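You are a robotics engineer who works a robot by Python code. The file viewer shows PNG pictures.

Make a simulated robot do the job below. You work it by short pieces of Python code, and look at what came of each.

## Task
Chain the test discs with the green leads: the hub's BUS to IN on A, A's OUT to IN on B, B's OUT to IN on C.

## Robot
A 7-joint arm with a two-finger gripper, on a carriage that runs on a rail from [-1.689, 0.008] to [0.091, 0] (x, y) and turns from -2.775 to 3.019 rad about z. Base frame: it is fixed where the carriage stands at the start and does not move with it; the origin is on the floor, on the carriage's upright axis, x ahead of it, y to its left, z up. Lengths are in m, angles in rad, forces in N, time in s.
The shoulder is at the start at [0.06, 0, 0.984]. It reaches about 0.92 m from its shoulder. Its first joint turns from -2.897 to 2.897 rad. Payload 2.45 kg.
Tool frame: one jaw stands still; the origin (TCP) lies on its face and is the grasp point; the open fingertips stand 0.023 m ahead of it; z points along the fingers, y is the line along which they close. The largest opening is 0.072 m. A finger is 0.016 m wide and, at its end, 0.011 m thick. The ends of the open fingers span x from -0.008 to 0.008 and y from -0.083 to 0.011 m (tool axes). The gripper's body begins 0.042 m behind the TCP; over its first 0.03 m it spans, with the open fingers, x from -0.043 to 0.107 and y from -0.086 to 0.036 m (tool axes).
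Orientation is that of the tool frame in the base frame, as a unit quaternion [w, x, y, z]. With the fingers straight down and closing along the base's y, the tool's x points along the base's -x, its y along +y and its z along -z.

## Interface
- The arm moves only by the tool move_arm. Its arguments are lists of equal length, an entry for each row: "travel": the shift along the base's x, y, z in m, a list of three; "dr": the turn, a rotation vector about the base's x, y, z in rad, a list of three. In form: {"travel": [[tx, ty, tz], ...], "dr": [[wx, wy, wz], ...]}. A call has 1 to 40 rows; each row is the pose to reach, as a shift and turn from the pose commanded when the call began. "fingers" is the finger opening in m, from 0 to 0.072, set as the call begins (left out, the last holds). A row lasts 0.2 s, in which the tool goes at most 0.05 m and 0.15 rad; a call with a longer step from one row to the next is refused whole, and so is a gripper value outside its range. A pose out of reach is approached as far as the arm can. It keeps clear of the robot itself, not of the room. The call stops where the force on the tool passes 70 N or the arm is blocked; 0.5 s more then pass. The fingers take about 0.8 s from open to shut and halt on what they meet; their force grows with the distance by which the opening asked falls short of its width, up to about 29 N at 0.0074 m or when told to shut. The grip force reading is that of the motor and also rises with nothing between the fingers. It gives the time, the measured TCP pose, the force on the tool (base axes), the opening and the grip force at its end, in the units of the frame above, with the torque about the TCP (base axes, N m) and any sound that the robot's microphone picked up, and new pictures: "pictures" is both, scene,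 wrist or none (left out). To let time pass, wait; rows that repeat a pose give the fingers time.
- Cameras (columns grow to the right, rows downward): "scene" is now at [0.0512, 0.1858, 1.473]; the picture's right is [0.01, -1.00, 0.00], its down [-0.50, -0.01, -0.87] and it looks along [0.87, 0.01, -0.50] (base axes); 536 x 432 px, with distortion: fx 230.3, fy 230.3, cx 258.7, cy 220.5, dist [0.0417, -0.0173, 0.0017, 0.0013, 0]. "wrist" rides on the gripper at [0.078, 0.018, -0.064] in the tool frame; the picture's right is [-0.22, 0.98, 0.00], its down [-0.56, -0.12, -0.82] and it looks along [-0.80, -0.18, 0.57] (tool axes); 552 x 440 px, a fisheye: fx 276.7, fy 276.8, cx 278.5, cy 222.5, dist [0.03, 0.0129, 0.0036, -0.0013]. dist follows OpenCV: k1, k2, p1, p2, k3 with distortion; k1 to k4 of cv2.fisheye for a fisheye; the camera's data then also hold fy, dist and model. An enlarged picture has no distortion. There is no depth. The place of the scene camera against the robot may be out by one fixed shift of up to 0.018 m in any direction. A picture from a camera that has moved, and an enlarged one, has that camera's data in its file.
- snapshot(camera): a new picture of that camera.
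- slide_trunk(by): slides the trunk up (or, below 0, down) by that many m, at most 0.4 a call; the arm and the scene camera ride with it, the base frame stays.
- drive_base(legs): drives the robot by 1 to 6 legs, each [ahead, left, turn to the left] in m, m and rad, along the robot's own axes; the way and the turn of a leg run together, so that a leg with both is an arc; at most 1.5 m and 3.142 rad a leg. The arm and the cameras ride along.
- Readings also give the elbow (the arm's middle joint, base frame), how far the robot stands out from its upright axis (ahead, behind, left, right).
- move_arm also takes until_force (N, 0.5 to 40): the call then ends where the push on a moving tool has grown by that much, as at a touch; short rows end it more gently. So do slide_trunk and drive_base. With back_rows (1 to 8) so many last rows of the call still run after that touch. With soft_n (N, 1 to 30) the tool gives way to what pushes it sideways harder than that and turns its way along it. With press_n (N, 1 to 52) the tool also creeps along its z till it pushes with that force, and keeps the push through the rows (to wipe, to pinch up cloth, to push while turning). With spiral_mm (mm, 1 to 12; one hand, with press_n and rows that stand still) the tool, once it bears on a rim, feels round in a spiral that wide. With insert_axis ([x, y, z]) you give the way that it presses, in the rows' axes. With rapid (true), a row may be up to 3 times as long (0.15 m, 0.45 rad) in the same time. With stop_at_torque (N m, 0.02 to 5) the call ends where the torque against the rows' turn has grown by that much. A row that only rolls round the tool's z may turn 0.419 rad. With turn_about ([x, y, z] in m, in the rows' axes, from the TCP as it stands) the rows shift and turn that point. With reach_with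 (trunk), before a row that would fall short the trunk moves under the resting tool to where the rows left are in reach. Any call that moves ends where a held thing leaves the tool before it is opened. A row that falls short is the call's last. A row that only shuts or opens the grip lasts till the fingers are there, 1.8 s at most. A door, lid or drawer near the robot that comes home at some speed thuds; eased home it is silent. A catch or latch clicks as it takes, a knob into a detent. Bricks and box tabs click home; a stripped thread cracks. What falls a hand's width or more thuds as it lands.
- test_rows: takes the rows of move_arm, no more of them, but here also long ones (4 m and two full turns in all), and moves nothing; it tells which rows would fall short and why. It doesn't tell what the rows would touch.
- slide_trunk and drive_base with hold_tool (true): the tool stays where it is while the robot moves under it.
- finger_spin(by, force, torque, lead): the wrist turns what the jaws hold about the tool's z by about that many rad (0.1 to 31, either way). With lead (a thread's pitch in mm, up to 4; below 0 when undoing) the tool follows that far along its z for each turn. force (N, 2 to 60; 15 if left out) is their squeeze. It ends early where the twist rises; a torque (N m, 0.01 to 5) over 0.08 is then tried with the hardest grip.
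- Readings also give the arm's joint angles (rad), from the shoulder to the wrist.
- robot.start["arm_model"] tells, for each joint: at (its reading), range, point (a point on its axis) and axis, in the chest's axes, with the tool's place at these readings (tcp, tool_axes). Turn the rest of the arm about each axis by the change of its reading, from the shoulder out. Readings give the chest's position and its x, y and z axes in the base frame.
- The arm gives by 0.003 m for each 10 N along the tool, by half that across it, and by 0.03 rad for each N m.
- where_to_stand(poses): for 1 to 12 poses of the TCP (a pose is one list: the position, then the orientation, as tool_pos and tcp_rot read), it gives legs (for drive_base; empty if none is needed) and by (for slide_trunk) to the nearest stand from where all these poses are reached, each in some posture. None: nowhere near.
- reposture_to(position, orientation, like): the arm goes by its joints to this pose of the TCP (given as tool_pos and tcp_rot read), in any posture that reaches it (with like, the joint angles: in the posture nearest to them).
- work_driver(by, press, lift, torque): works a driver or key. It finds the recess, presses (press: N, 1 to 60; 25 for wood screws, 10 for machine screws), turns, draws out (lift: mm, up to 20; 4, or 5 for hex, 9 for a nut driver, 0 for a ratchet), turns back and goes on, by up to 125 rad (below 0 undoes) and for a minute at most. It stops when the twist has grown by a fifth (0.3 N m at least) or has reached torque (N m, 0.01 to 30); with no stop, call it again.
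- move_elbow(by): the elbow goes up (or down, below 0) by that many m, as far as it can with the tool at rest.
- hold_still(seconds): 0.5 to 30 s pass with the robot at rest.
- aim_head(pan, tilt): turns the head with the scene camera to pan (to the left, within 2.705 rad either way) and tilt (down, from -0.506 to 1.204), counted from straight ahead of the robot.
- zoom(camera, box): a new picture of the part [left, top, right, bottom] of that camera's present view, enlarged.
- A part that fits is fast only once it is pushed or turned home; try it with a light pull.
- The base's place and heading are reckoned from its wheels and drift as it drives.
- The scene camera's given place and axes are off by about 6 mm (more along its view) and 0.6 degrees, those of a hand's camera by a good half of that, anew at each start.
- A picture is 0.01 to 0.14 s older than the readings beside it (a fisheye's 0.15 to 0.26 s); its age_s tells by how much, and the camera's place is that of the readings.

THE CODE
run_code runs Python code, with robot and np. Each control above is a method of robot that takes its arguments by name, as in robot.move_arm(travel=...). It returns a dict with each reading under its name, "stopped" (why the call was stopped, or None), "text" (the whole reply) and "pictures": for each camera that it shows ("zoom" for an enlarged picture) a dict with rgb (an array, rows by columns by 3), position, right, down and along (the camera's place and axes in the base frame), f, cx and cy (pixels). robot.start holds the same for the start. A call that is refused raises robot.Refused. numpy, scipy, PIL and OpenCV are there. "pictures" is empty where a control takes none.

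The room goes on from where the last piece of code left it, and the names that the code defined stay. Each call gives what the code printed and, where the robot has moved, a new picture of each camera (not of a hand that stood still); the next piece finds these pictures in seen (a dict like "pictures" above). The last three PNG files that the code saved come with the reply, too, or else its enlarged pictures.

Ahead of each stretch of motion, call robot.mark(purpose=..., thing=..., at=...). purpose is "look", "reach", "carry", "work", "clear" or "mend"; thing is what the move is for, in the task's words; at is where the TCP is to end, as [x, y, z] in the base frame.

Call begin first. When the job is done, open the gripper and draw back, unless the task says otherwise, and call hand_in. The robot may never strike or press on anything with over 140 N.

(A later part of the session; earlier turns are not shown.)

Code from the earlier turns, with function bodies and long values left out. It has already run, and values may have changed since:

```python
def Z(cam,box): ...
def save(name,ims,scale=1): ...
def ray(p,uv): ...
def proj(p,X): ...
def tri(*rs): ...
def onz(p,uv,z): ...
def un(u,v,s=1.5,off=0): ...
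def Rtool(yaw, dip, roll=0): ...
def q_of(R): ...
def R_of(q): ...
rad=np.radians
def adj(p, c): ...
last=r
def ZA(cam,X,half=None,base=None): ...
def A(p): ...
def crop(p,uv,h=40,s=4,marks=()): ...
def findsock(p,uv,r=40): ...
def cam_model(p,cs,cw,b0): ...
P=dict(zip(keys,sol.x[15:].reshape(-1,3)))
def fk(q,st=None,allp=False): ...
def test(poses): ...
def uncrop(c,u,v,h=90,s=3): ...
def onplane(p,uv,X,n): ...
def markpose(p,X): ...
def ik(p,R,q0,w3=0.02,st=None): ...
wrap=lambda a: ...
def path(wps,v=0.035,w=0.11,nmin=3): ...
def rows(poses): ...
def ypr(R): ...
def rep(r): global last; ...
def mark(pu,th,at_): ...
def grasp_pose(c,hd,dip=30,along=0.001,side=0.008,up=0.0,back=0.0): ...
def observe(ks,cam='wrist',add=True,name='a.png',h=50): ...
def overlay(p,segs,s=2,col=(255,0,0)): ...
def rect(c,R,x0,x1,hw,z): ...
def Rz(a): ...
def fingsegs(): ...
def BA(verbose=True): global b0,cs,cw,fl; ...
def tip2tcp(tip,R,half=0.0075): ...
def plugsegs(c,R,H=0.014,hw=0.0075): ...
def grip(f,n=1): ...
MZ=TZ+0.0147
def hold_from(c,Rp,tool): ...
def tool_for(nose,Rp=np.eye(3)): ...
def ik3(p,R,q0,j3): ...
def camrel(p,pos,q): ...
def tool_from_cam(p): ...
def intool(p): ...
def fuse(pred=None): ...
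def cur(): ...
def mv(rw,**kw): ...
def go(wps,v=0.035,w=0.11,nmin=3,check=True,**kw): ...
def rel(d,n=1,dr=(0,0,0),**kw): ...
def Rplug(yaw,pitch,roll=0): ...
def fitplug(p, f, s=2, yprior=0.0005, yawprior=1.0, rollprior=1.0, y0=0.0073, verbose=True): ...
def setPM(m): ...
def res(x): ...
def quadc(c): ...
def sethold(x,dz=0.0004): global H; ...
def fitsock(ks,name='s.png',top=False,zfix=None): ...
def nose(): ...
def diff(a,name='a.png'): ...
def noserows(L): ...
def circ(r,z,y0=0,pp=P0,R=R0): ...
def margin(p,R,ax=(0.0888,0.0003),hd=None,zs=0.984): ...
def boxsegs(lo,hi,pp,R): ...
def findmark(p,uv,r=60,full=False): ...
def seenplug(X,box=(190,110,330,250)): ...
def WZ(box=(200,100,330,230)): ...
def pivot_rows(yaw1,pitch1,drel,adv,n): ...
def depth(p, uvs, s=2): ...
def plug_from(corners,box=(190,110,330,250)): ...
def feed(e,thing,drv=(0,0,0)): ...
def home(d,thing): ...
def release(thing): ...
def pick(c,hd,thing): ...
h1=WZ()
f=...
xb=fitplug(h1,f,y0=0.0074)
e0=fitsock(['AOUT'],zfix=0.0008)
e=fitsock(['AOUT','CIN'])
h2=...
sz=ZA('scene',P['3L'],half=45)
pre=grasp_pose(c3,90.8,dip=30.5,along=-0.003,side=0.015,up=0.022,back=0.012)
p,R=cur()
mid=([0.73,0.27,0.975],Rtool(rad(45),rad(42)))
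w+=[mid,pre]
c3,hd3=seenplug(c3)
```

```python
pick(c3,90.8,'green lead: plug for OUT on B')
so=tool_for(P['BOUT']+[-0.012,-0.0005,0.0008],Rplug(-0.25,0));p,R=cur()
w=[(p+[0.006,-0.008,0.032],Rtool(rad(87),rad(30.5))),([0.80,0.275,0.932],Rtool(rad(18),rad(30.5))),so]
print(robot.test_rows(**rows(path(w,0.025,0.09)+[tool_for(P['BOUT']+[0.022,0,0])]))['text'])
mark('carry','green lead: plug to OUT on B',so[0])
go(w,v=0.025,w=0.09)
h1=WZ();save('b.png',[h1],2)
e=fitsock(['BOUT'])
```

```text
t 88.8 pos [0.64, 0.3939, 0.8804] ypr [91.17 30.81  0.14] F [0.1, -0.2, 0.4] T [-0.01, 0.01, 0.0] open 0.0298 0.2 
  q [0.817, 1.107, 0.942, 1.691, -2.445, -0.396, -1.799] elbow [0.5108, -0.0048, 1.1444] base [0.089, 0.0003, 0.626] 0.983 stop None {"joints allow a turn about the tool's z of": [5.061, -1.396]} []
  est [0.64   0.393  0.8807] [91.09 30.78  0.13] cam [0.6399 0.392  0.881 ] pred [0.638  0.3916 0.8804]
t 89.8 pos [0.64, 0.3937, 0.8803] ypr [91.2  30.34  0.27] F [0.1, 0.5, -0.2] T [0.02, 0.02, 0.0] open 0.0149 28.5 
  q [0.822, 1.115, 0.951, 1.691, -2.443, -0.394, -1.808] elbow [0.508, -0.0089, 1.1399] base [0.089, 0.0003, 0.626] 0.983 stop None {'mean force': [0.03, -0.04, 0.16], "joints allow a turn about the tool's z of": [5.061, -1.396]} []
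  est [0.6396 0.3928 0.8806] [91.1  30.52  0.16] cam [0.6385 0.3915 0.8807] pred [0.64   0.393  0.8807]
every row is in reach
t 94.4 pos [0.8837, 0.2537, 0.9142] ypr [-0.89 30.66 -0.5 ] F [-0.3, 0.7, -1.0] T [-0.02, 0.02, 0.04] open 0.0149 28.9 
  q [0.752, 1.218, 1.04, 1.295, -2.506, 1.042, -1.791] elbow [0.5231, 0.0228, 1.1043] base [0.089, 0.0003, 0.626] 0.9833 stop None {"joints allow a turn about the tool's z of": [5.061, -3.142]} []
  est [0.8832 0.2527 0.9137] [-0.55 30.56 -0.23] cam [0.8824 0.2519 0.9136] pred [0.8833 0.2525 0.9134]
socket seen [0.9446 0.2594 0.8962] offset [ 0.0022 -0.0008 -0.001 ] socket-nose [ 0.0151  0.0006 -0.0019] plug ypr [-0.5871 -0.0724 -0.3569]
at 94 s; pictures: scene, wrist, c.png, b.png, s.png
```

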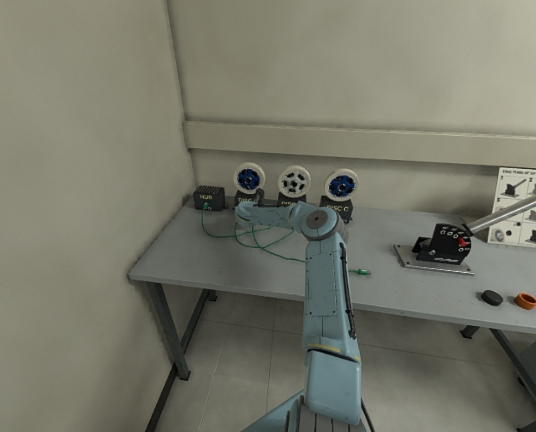

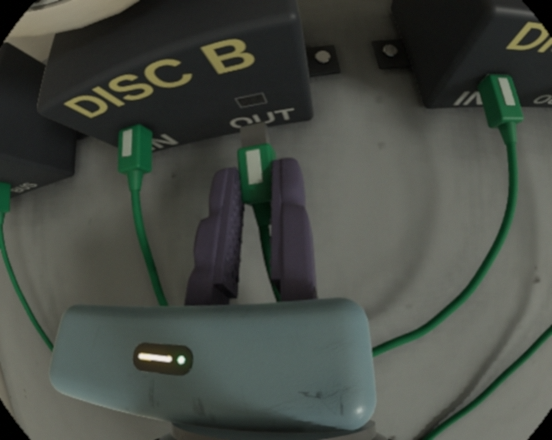

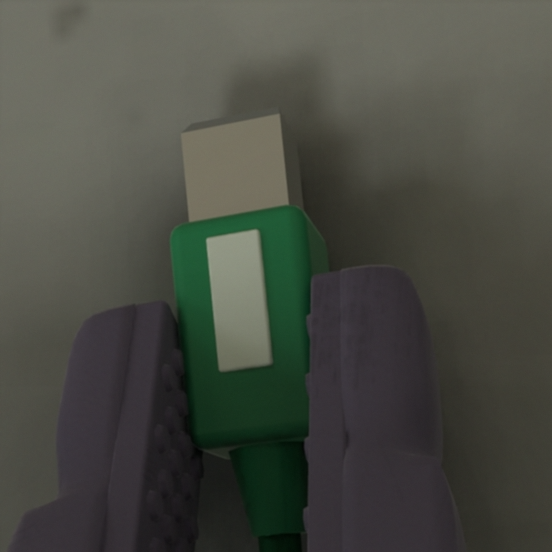

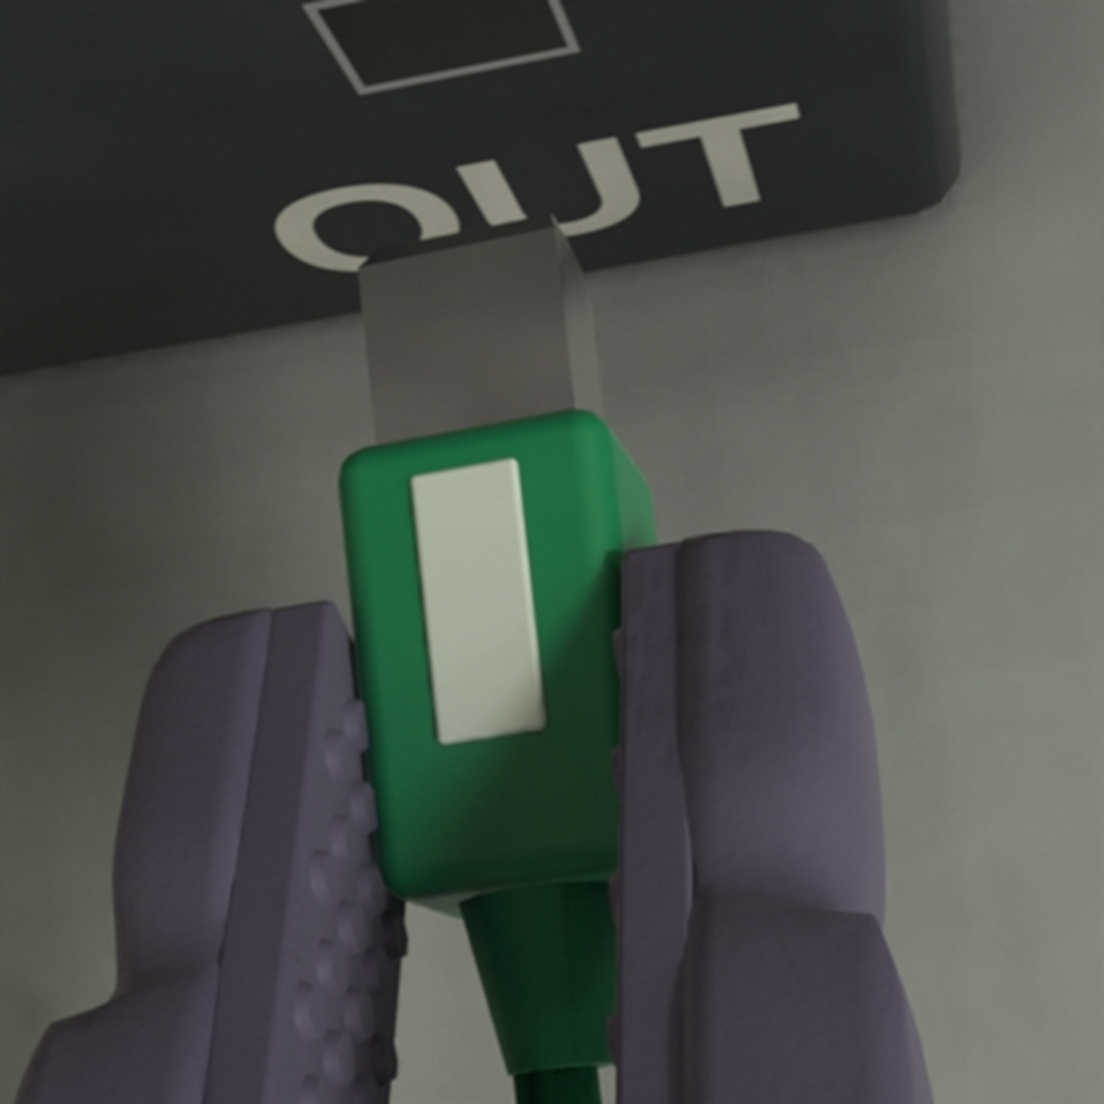

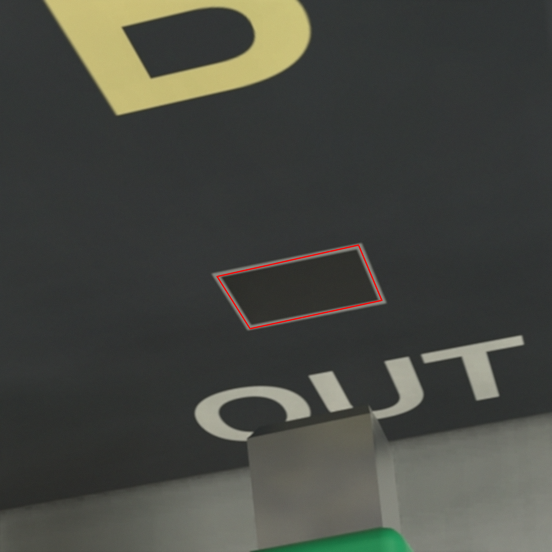

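```python
f=dict(mFL=(411,477),mFR=(517,457.5),mRR=(546,727),mRL=(439,744),nL=(358.5,268),nR=(554.5,228),tR=(552,215),rL=(508,1075))
xb=fitplug(h1,f,y0=0.0074);sethold(xb)
P['1Bm']=P['BIN']+[-0.0107,0,0.0077];P['2Am']=P['AIN']+[-0.0107,0,0.0077]
o=observe(['1Bm','2Am'],add=False,name='c.png',h=100)
sep=[np.linalg.norm(onz(A(o['1Bm'][0]),o['1Bm'][1],z+0.0075)-onz(A(o['2Am'][0]),o['2Am'][1],z+0.0075)) for z in (0.900,0.895)]
zs=np.interp(0.2004,sep,[0.900,0.895]);print('socket z from marks',zs)
zs=np.mean([zs,0.8972,0.898])
e=fitsock(['BOUT'],zfix=zs-P['BOUT'][2])
if abs(xb[4])<3:
    feed(e,'green lead: plug into OUT on B');h2=diff(h1)
```

```text
mark [ 0.0237  0.0075 -0.0073] yaw,pitch,roll [-0.106   1.1859 -0.5152] cost 22.49031512283605 sd [0.0001 0.0001 0.0004 0.1415 0.3795 0.4573]
1Bm [318.2485 304.9977] [  4.2802 -22.9627] 1108.8
2Am [214.1518 323.5268] [3.2353 3.8054] 621.3
socket z from marks 0.8971998726549453
socket seen [0.9439 0.2591 0.8975] offset [ 0.0014 -0.0011  0.0003] socket-nose [ 0.0145  0.0004 -0.0014] plug ypr [-0.6889  0.6142 -0.8732]
t 96.9 pos [0.9035, 0.2535, 0.9124] ypr [-0.41 30.41 -0.28] F [-2.5, 1.4, 1.7] T [0.05, -0.06, 0.06] open 0.0149 28.9 
  q [0.724, 1.248, 1.031, 1.187, -2.457, 0.983, -1.843] elbow [0.5271, 0.0274, 1.0971] base [0.0891, 0.0003, 0.626] 0.9833 stop stopped in row 8: the force on the tool changed by as much as was asked; the commanded pose now lies on the row's line, as far along as the tool got {"joints allow a turn about the tool's z of": [5.236, -3.316], 'stopped in row 8': "the force on the tool changed by as much as was asked; the commanded pose now lies on the row's line, as far along as the tool got"} []
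  est [0.903  0.2527 0.9127] [-0.44 30.35 -0.29] cam [0.9026 0.2519 0.913 ] pred None
at 97 s; pictures: scene, wrist, c.png, s.png, a.png
```

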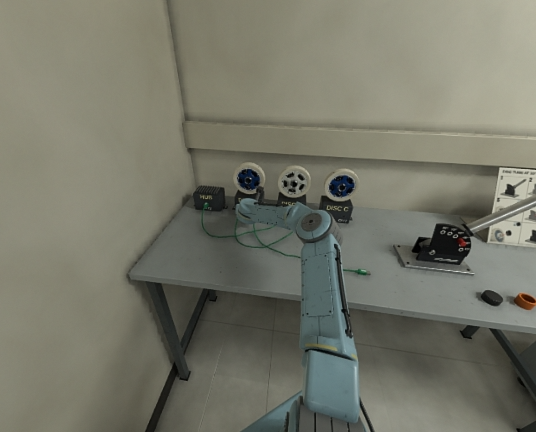

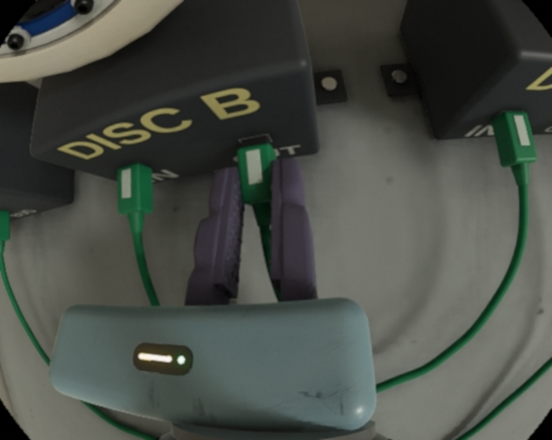

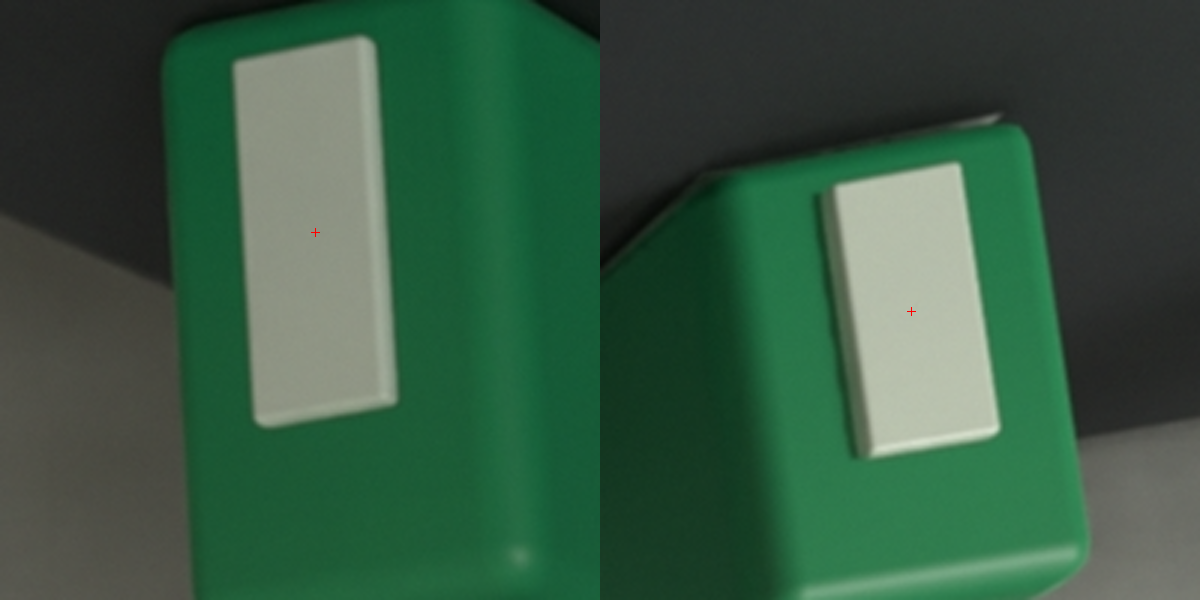

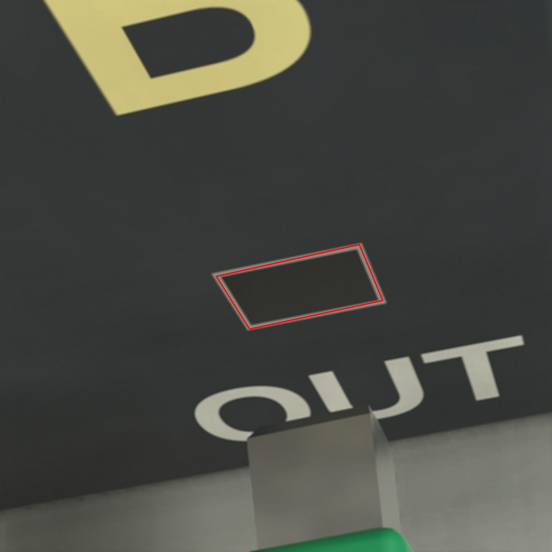

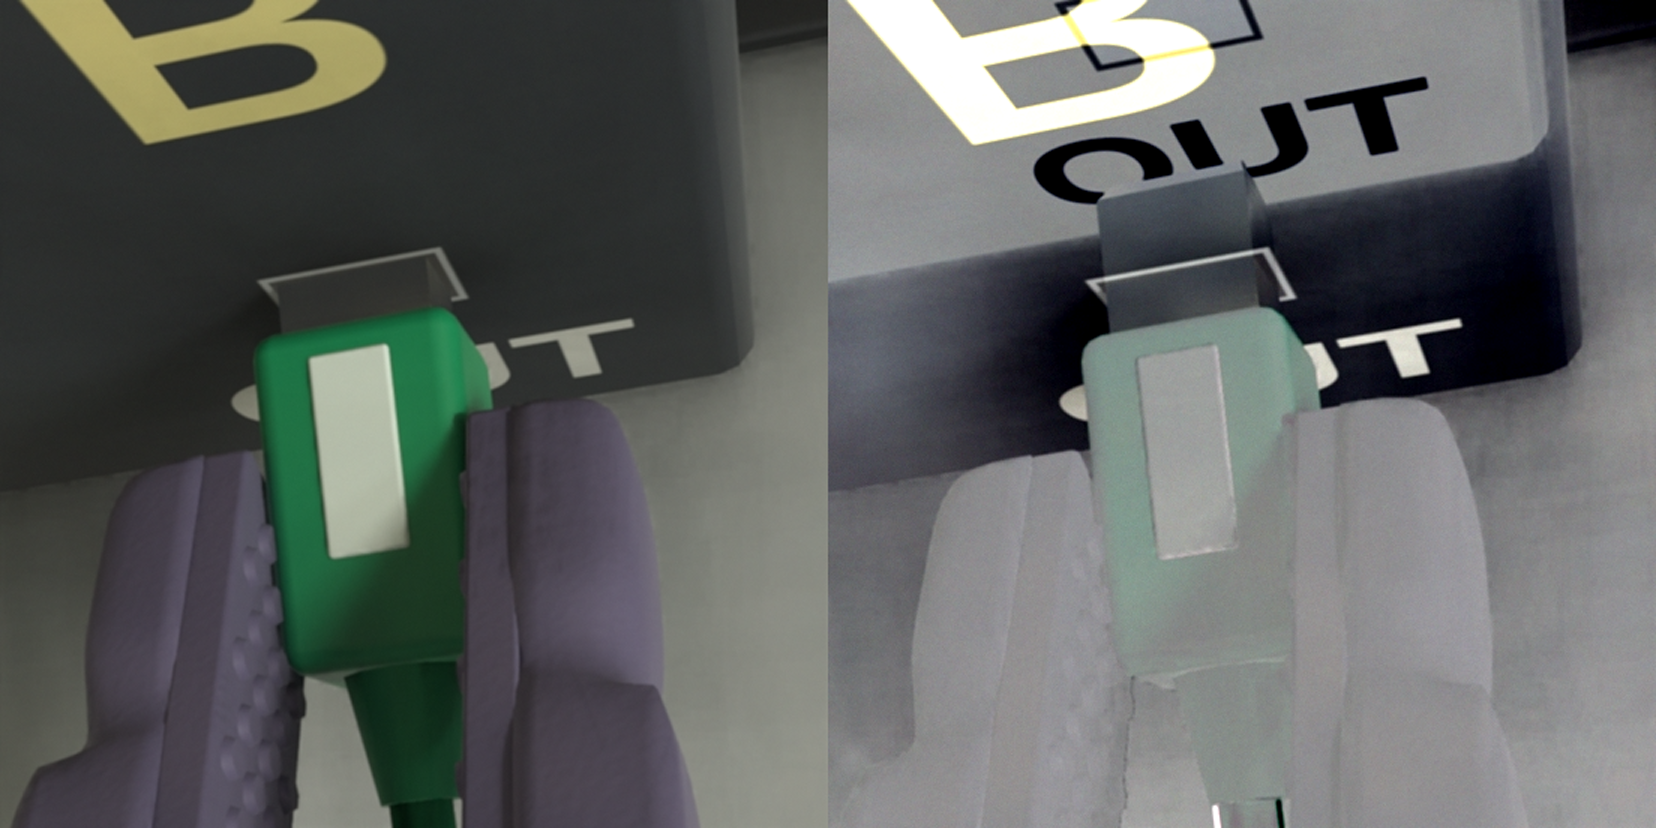

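```python
def home(d,thing):
    r=rel([d,0,0.0003],n=5,until_force=min(40,37+last['ft_force'][0]))
    if 'snap' in str(r.get('heard','')):
        mark('work',thing,cur()[0])
        rel([-(-r['ft_force'][0]+4)/2800,0,0],n=3)
home(0.0128,'green lead: light pull at OUT on B')
h3=diff(h2)
P['3R'][2]=MZ
sz=ZA('scene',P['3R'],half=45);c4,hd4,_=markpose(sz,P['3R']);print(c4,hd4);save('b.png',[sz],1.5)
```

```text
t 98.1 pos [0.9099, 0.2531, 0.9135] ypr [-0.35 31.18 -0.35] F [-21.8, -4.1, 0.4] T [-0.09, 0.29, 0.03] open 0.0149 28.9 
  q [0.71, 1.257, 1.03, 1.143, -2.41, 0.965, -1.887] elbow [0.5301, 0.0332, 1.0887] base [0.0888, 0.0003, 0.626] 0.9834 stop None {"joints allow a turn about the tool's z of": [5.236, -1.571], 'heard': 'snap'} []
  est [0.9087 0.2524 0.9138] [-0.42 31.18 -0.37] cam [0.9075 0.2517 0.914 ] pred [0.9158 0.2527 0.913 ]
t 98.9 pos [0.9088, 0.2532, 0.9127] ypr [-0.23 30.41 -0.23] F [3.3, 1.8, 3.5] T [0.09, -0.08, 0.1] open 0.0149 28.5 
  q [0.716, 1.251, 1.023, 1.166, -2.442, 0.967, -1.848] elbow [0.5316, 0.0337, 1.0924] base [0.0893, 0.0003, 0.626] 0.9837 stop None {"joints allow a turn about the tool's z of": [5.236, -3.316]} []
  est [0.9077 0.2531 0.9132] [-0.3  30.39 -0.23] cam [0.9065 0.253  0.9136] pred [0.8995 0.2524 0.9138]
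[ 0.6361 -0.1618  0.8732] 87.44599706281272
at 99 s; pictures: scene, wrist, a.png, b.png
```

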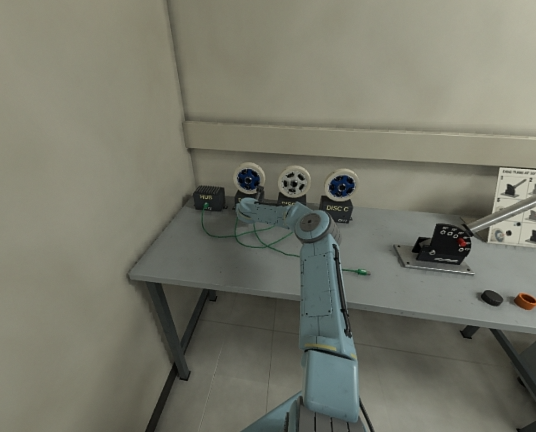

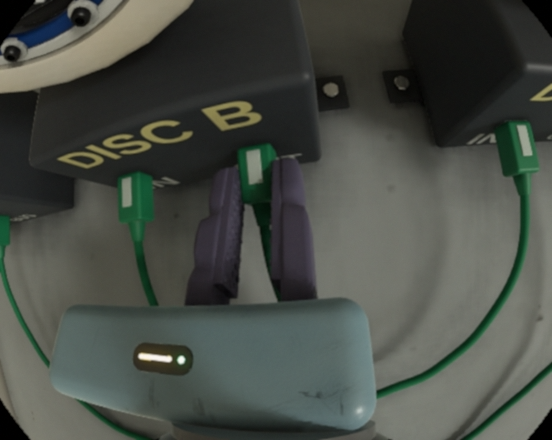

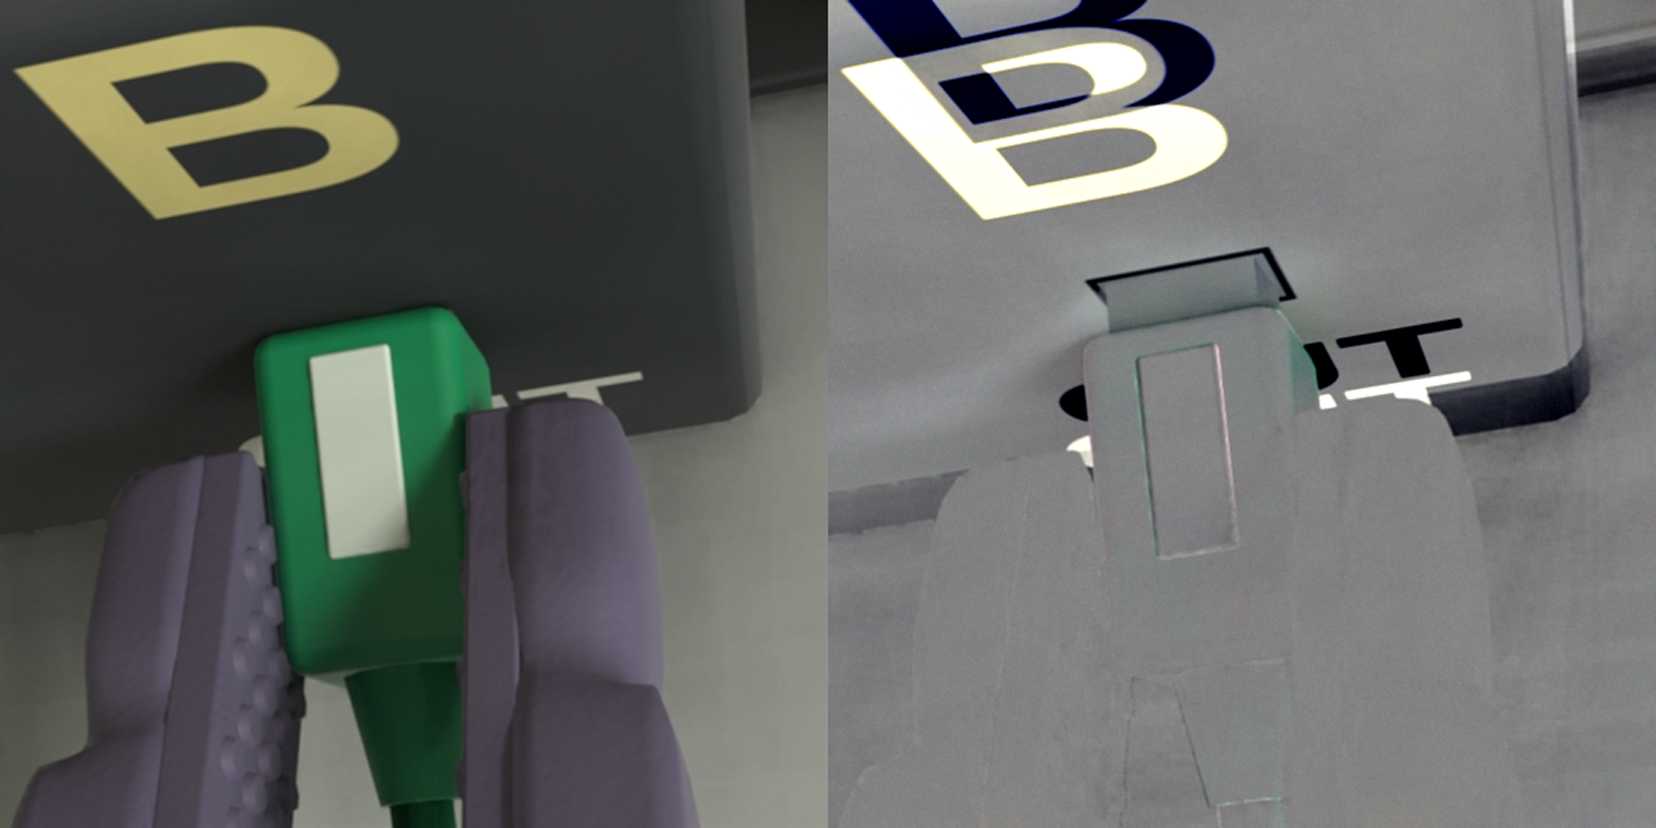

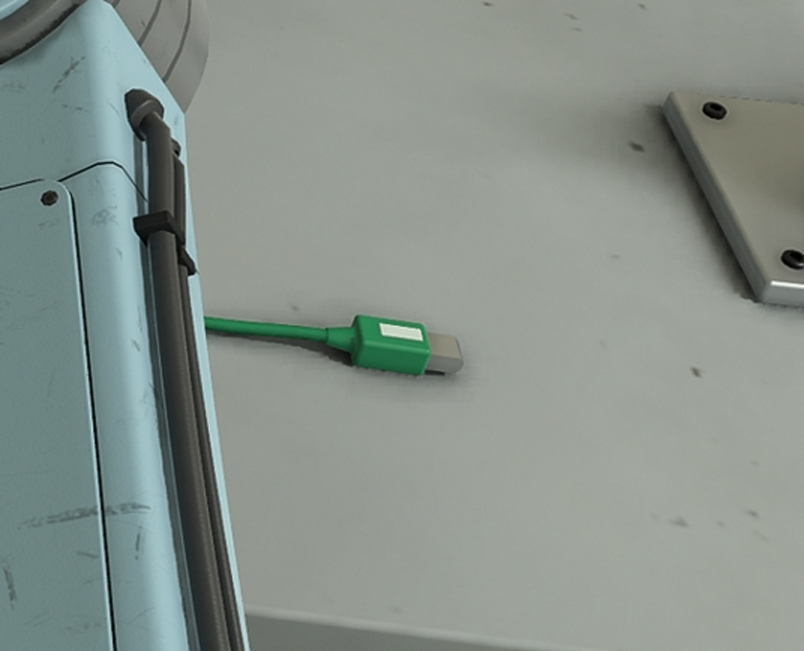

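```python
pre=grasp_pose(c4,-92.5,dip=30.5,along=-0.003,side=0.015,up=0.022,back=0.012)
p,R=cur();mid=([0.76,0.03,0.975],Rtool(rad(-48),rad(34)))
t=robot.test_rows(**rows(path([(p+[-0.035,-0.003,0.045],R),mid,pre])));print(t['text'])
w=release('green lead: plug in OUT on B')
w+=[mid,pre]
mark('reach','green lead: plug for IN on C',pre[0])
go(w)
c4,hd4=seenplug(c4)
```

```text
every row is in reach
t 100.2 pos [0.9094, 0.2522, 0.9109] ypr [-0.23 30.41 -0.23] F [-0.9, -1.0, 0.5] T [0.0, 0.0, -0.01] open 0.0299 0.1 
  q [0.716, 1.253, 1.021, 1.161, -2.442, 0.962, -1.848] elbow [0.5292, 0.0316, 1.0926] base [0.089, 0.0003, 0.626] 0.9836 stop None {"joints allow a turn about the tool's z of": [5.236, -1.745]} []
  est [0.9092 0.2518 0.911 ] [-0.28 30.32 -0.26] cam [0.909  0.2513 0.9112] pred [0.9089 0.2526 0.9132]
t 104.4 pos [0.6222, -0.1261, 0.9015] ypr [-92.71  30.63   0.09] F [-0.3, -0.9, 0.4] T [0.01, 0.03, 0.01] open 0.0299 0.0 
  q [1.157, 0.89, 0.754, 1.894, -2.194, 1.972, -1.133] elbow [0.4381, -0.1109, 1.2149] base [0.089, 0.0003, 0.626] 0.9834 stop None {"joints allow a turn about the tool's z of": [4.538, -1.92]} []
  est [ 0.6225 -0.1257  0.9011] [-92.59  30.55   0.06] cam [ 0.6226 -0.1256  0.9006] pred [ 0.6227 -0.1255  0.9011]
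plug [ 0.6335 -0.1628  0.8732] 86.4389616870776 [0.0061 0.0149]
at 104 s; pictures: scene, wrist, 366_zoom.png
```

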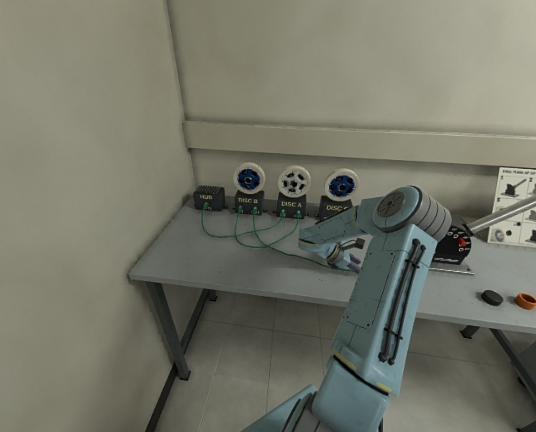

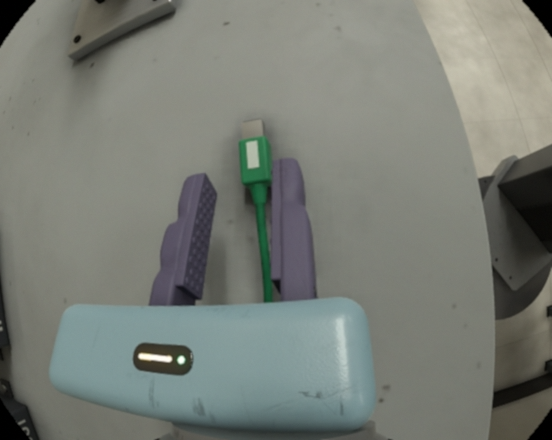

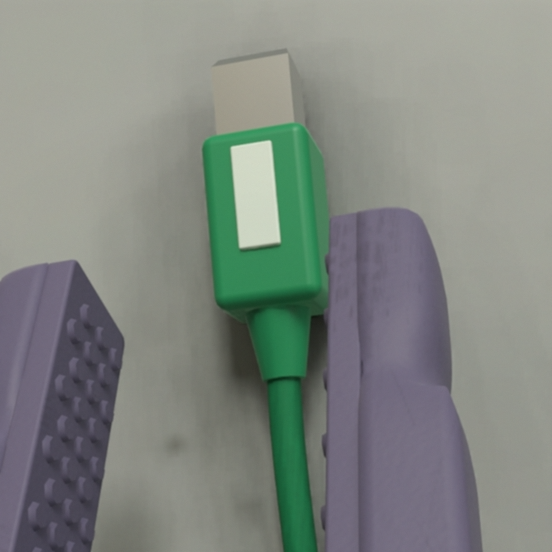

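```python
pick(c4,-93.3,'green lead: plug for IN on C')
so=tool_for(P['CIN']+[-0.012,0,0.0005],Rplug(-0.25,0));p,R=cur()
w=[(p+[0.006,0.008,0.028],Rtool(rad(-90),rad(30.5))),([0.80,-0.09,0.925],Rtool(rad(-20),rad(30.5))),so]
print(robot.test_rows(**rows(path(w,0.025,0.09)+[tool_for(P['CIN']+[0.022,0,0])]))['text'])
mark('carry','green lead: plug to IN on C',so[0])
go(w,v=0.025,w=0.09)
h1=WZ();save('b.png',[h1],2)
e=fitsock(['CIN','COUT'])
```

```text
t 106.0 pos [0.6266, -0.1385, 0.8808] ypr [-93.24  30.7    0.12] F [0.9, -0.1, -0.2] T [0.01, 0.01, -0.03] open 0.0299 0.1 
  q [1.155, 0.934, 0.724, 1.873, -2.211, 1.948, -1.107] elbow [0.4476, -0.1181, 1.2052] base [0.089, 0.0003, 0.626] 0.9834 stop None {"joints allow a turn about the tool's z of": [4.538, -1.92]} []
  est [ 0.6265 -0.1381  0.8805] [-93.29  30.61  -0.  ] cam [ 0.6267 -0.1366  0.8805] pred [ 0.6264 -0.1387  0.8804]
t 107.0 pos [0.6265, -0.1384, 0.8809] ypr [-93.24  30.7    0.12] F [0.1, 0.3, 0.1] T [0.02, 0.01, 0.02] open 0.0148 29.0 
  q [1.155, 0.934, 0.724, 1.873, -2.211, 1.948, -1.107] elbow [0.4476, -0.1181, 1.2052] base [0.089, 0.0003, 0.626] 0.9834 stop None {'mean force': [0.11, -0.11, -0.07], "joints allow a turn about the tool's z of": [4.538, -1.92]} []
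  est [ 0.6265 -0.1378  0.8806] [-93.28  30.66  -0.  ] cam [ 0.6266 -0.1365  0.8806] pred [ 0.6265 -0.1381  0.8805]
every row is in reach
t 111.7 pos [0.8812, -0.0778, 0.9148] ypr [-0.16 30.25 -0.3 ] F [0.1, -0.7, 0.0] T [-0.02, 0.0, 0.04] open 0.0148 29.4 
  q [1.309, 1.11, 0.927, 1.454, -2.466, 0.459, -1.642] elbow [0.4445, -0.1759, 1.146] base [0.089, 0.0003, 0.626] 0.9838 stop None {"joints allow a turn about the tool's z of": [5.934, -2.094]} []
  est [ 0.8803 -0.0778  0.9155] [-0.19 30.27 -0.31] cam [ 0.8794 -0.0778  0.9161] pred [ 0.8814 -0.0777  0.9131]
socket seen [ 0.9396 -0.0705  0.8989] offset [-0.001  -0.      0.0017] socket-nose [ 0.013  -0.     -0.0019] plug ypr [-0.0521  0.2151 -0.2798]
at 112 s; pictures: scene, wrist, c.png, b.png, s.png
```

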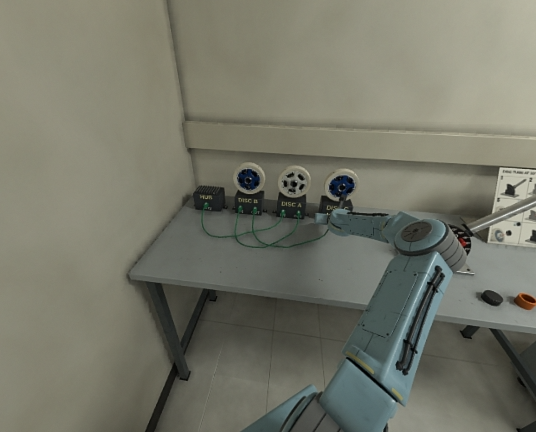

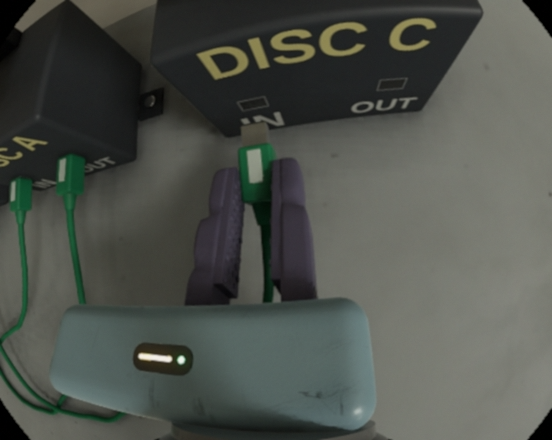

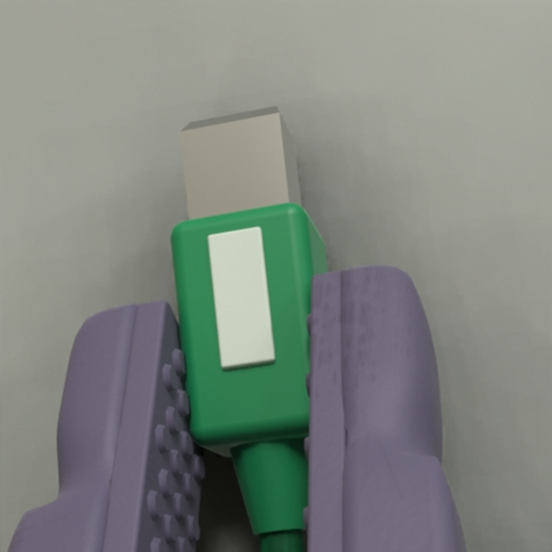

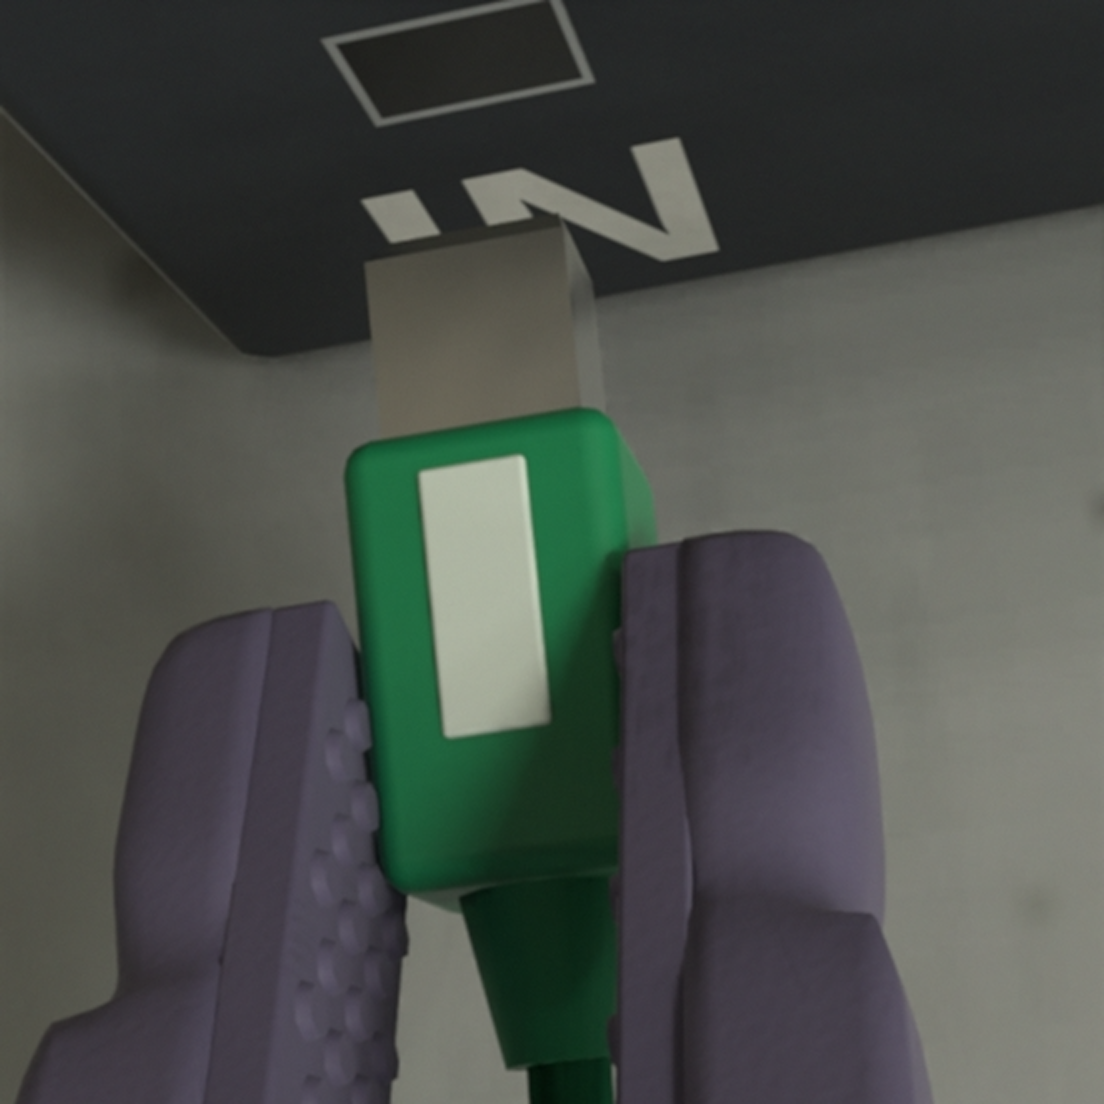

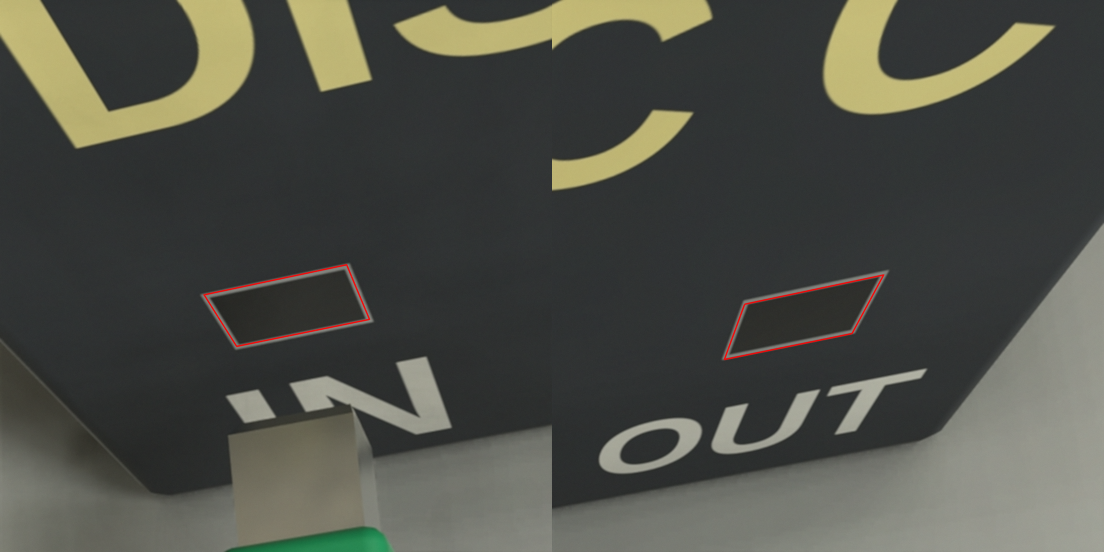

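```python
f=dict(mFL=(418.5,471.5),mFR=(525,454.5),mRR=(551,722),mRL=(444.5,739),nL=(364.5,263),nR=(561,226),tL=(384,247),tR=(558,212),rL=(507,1070))
xb=fitplug(h1,f,y0=0.0074);sethold(xb)
e=fitsock(['CIN','COUT'])
if abs(xb[4])<3.5:
    feed(e,'green lead: plug into IN on C',drv=[0,rad(xb[4]-0.3)*0.5,0]);h2=diff(h1)
```

```text
mark [ 0.0241  0.0072 -0.0078] yaw,pitch,roll [-0.3456  0.9465 -0.2804] cost 29.532969184779223 sd [0.0001 0.0001 0.0004 0.1259 0.3493 0.4125]
socket seen [ 0.9396 -0.0705  0.8989] offset [-0.001  -0.      0.0017] socket-nose [ 0.0128  0.0004 -0.0021] plug ypr [-0.3955  0.6633 -0.562 ]
t 113.6 pos [0.8999, -0.0755, 0.9115] ypr [-0.05 30.92 -0.18] F [-9.0, 0.1, 1.9] T [0.0, 0.03, 0.08] open 0.0148 28.6 
  q [1.241, 1.117, 0.855, 1.349, -2.337, 0.384, -1.695] elbow [0.4614, -0.1575, 1.1373] base [0.089, 0.0003, 0.626] 0.9831 stop None {"joints allow a turn about the tool's z of": [5.934, -2.269]} []
  est [ 0.9003 -0.0764  0.9122] [-0.03 30.88 -0.17] cam [ 0.9006 -0.0773  0.9128] pred [ 0.9037 -0.0775  0.9136]
at 114 s; pictures: scene, wrist, s.png, a.png
```

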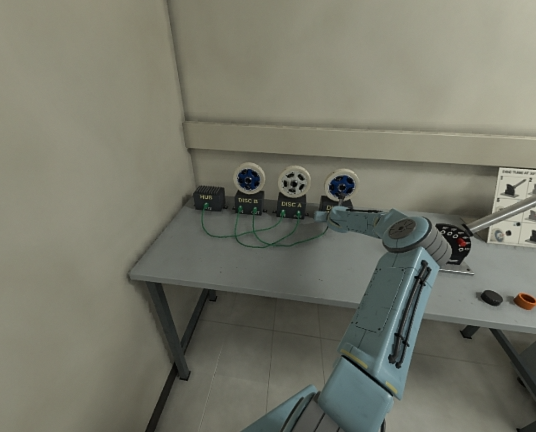

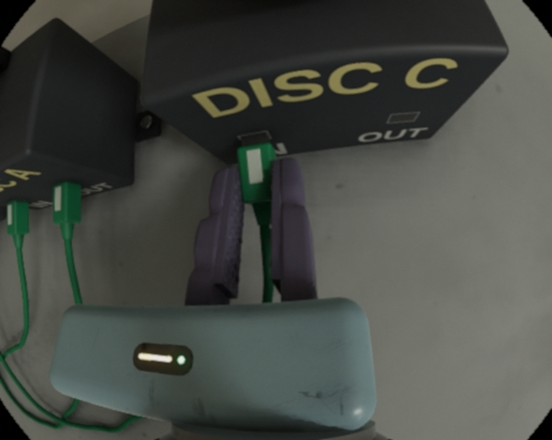

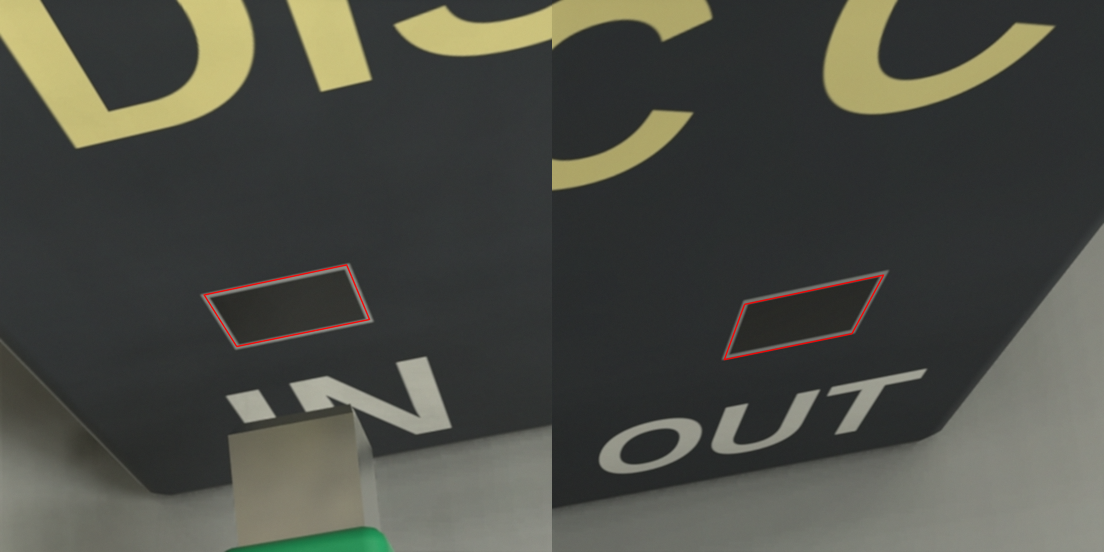

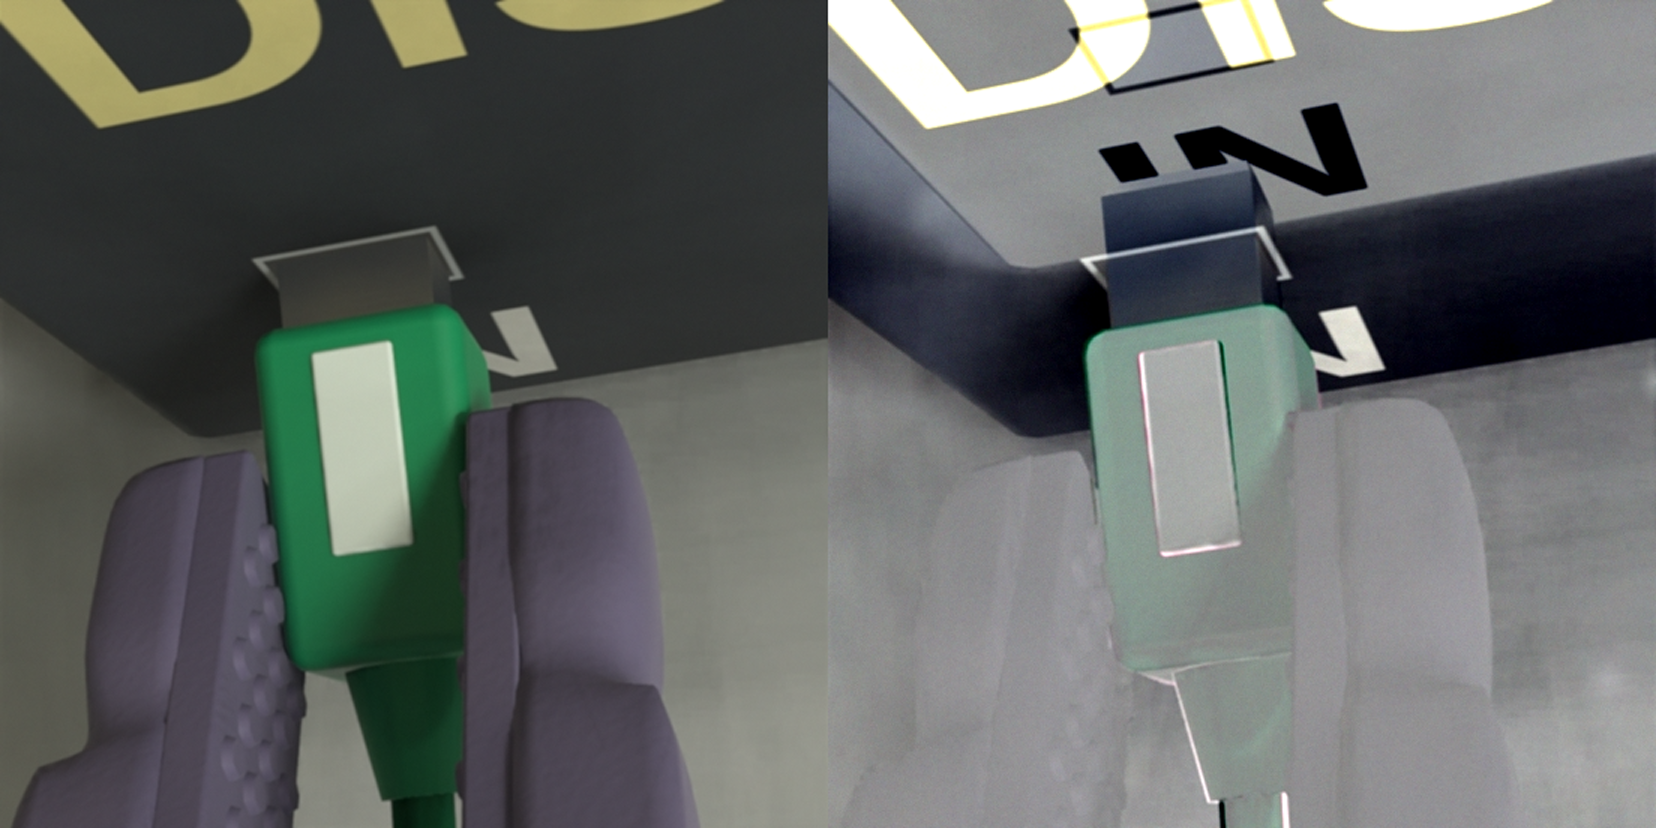

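```python
home(0.012,'green lead: light pull at IN on C')
h3=diff(h2)
```

```text
t 115.0 pos [0.9068, -0.077, 0.9136] ypr [-0.05 31.59 -0.18] F [-29.6, -0.1, -0.3] T [-0.02, 0.38, 0.18] open 0.0148 28.8 
  q [1.204, 1.11, 0.803, 1.304, -2.238, 0.34, -1.733] elbow [0.4644, -0.147, 1.1418] base [0.0888, 0.0003, 0.624] 0.9844 stop None {"joints allow a turn about the tool's z of": [5.934, -2.269], 'heard': 'snap'} []
  est [ 0.9063 -0.0771  0.9137] [-0.11 31.59 -0.21] cam [ 0.9058 -0.0772  0.9139] pred [ 0.9123 -0.0764  0.9125]
t 115.9 pos [0.9075, -0.0758, 0.9129] ypr [-0.43 30.35 -0.03] F [5.2, -1.0, 2.2] T [0.01, -0.16, -0.07] open 0.0148 28.9 
  q [1.234, 1.126, 0.853, 1.332, -2.351, 0.389, -1.681] elbow [0.463, -0.1553, 1.1365] base [0.0893, 0.0003, 0.626] 0.9836 stop None {"joints allow a turn about the tool's z of": [5.934, -2.269]} []
  est [ 0.9065 -0.0765  0.9131] [-0.51 30.34 -0.08] cam [ 0.9055 -0.0772  0.9134] pred [ 0.8943 -0.0771  0.9137]
at 116 s; pictures: scene, wrist, a.png
```

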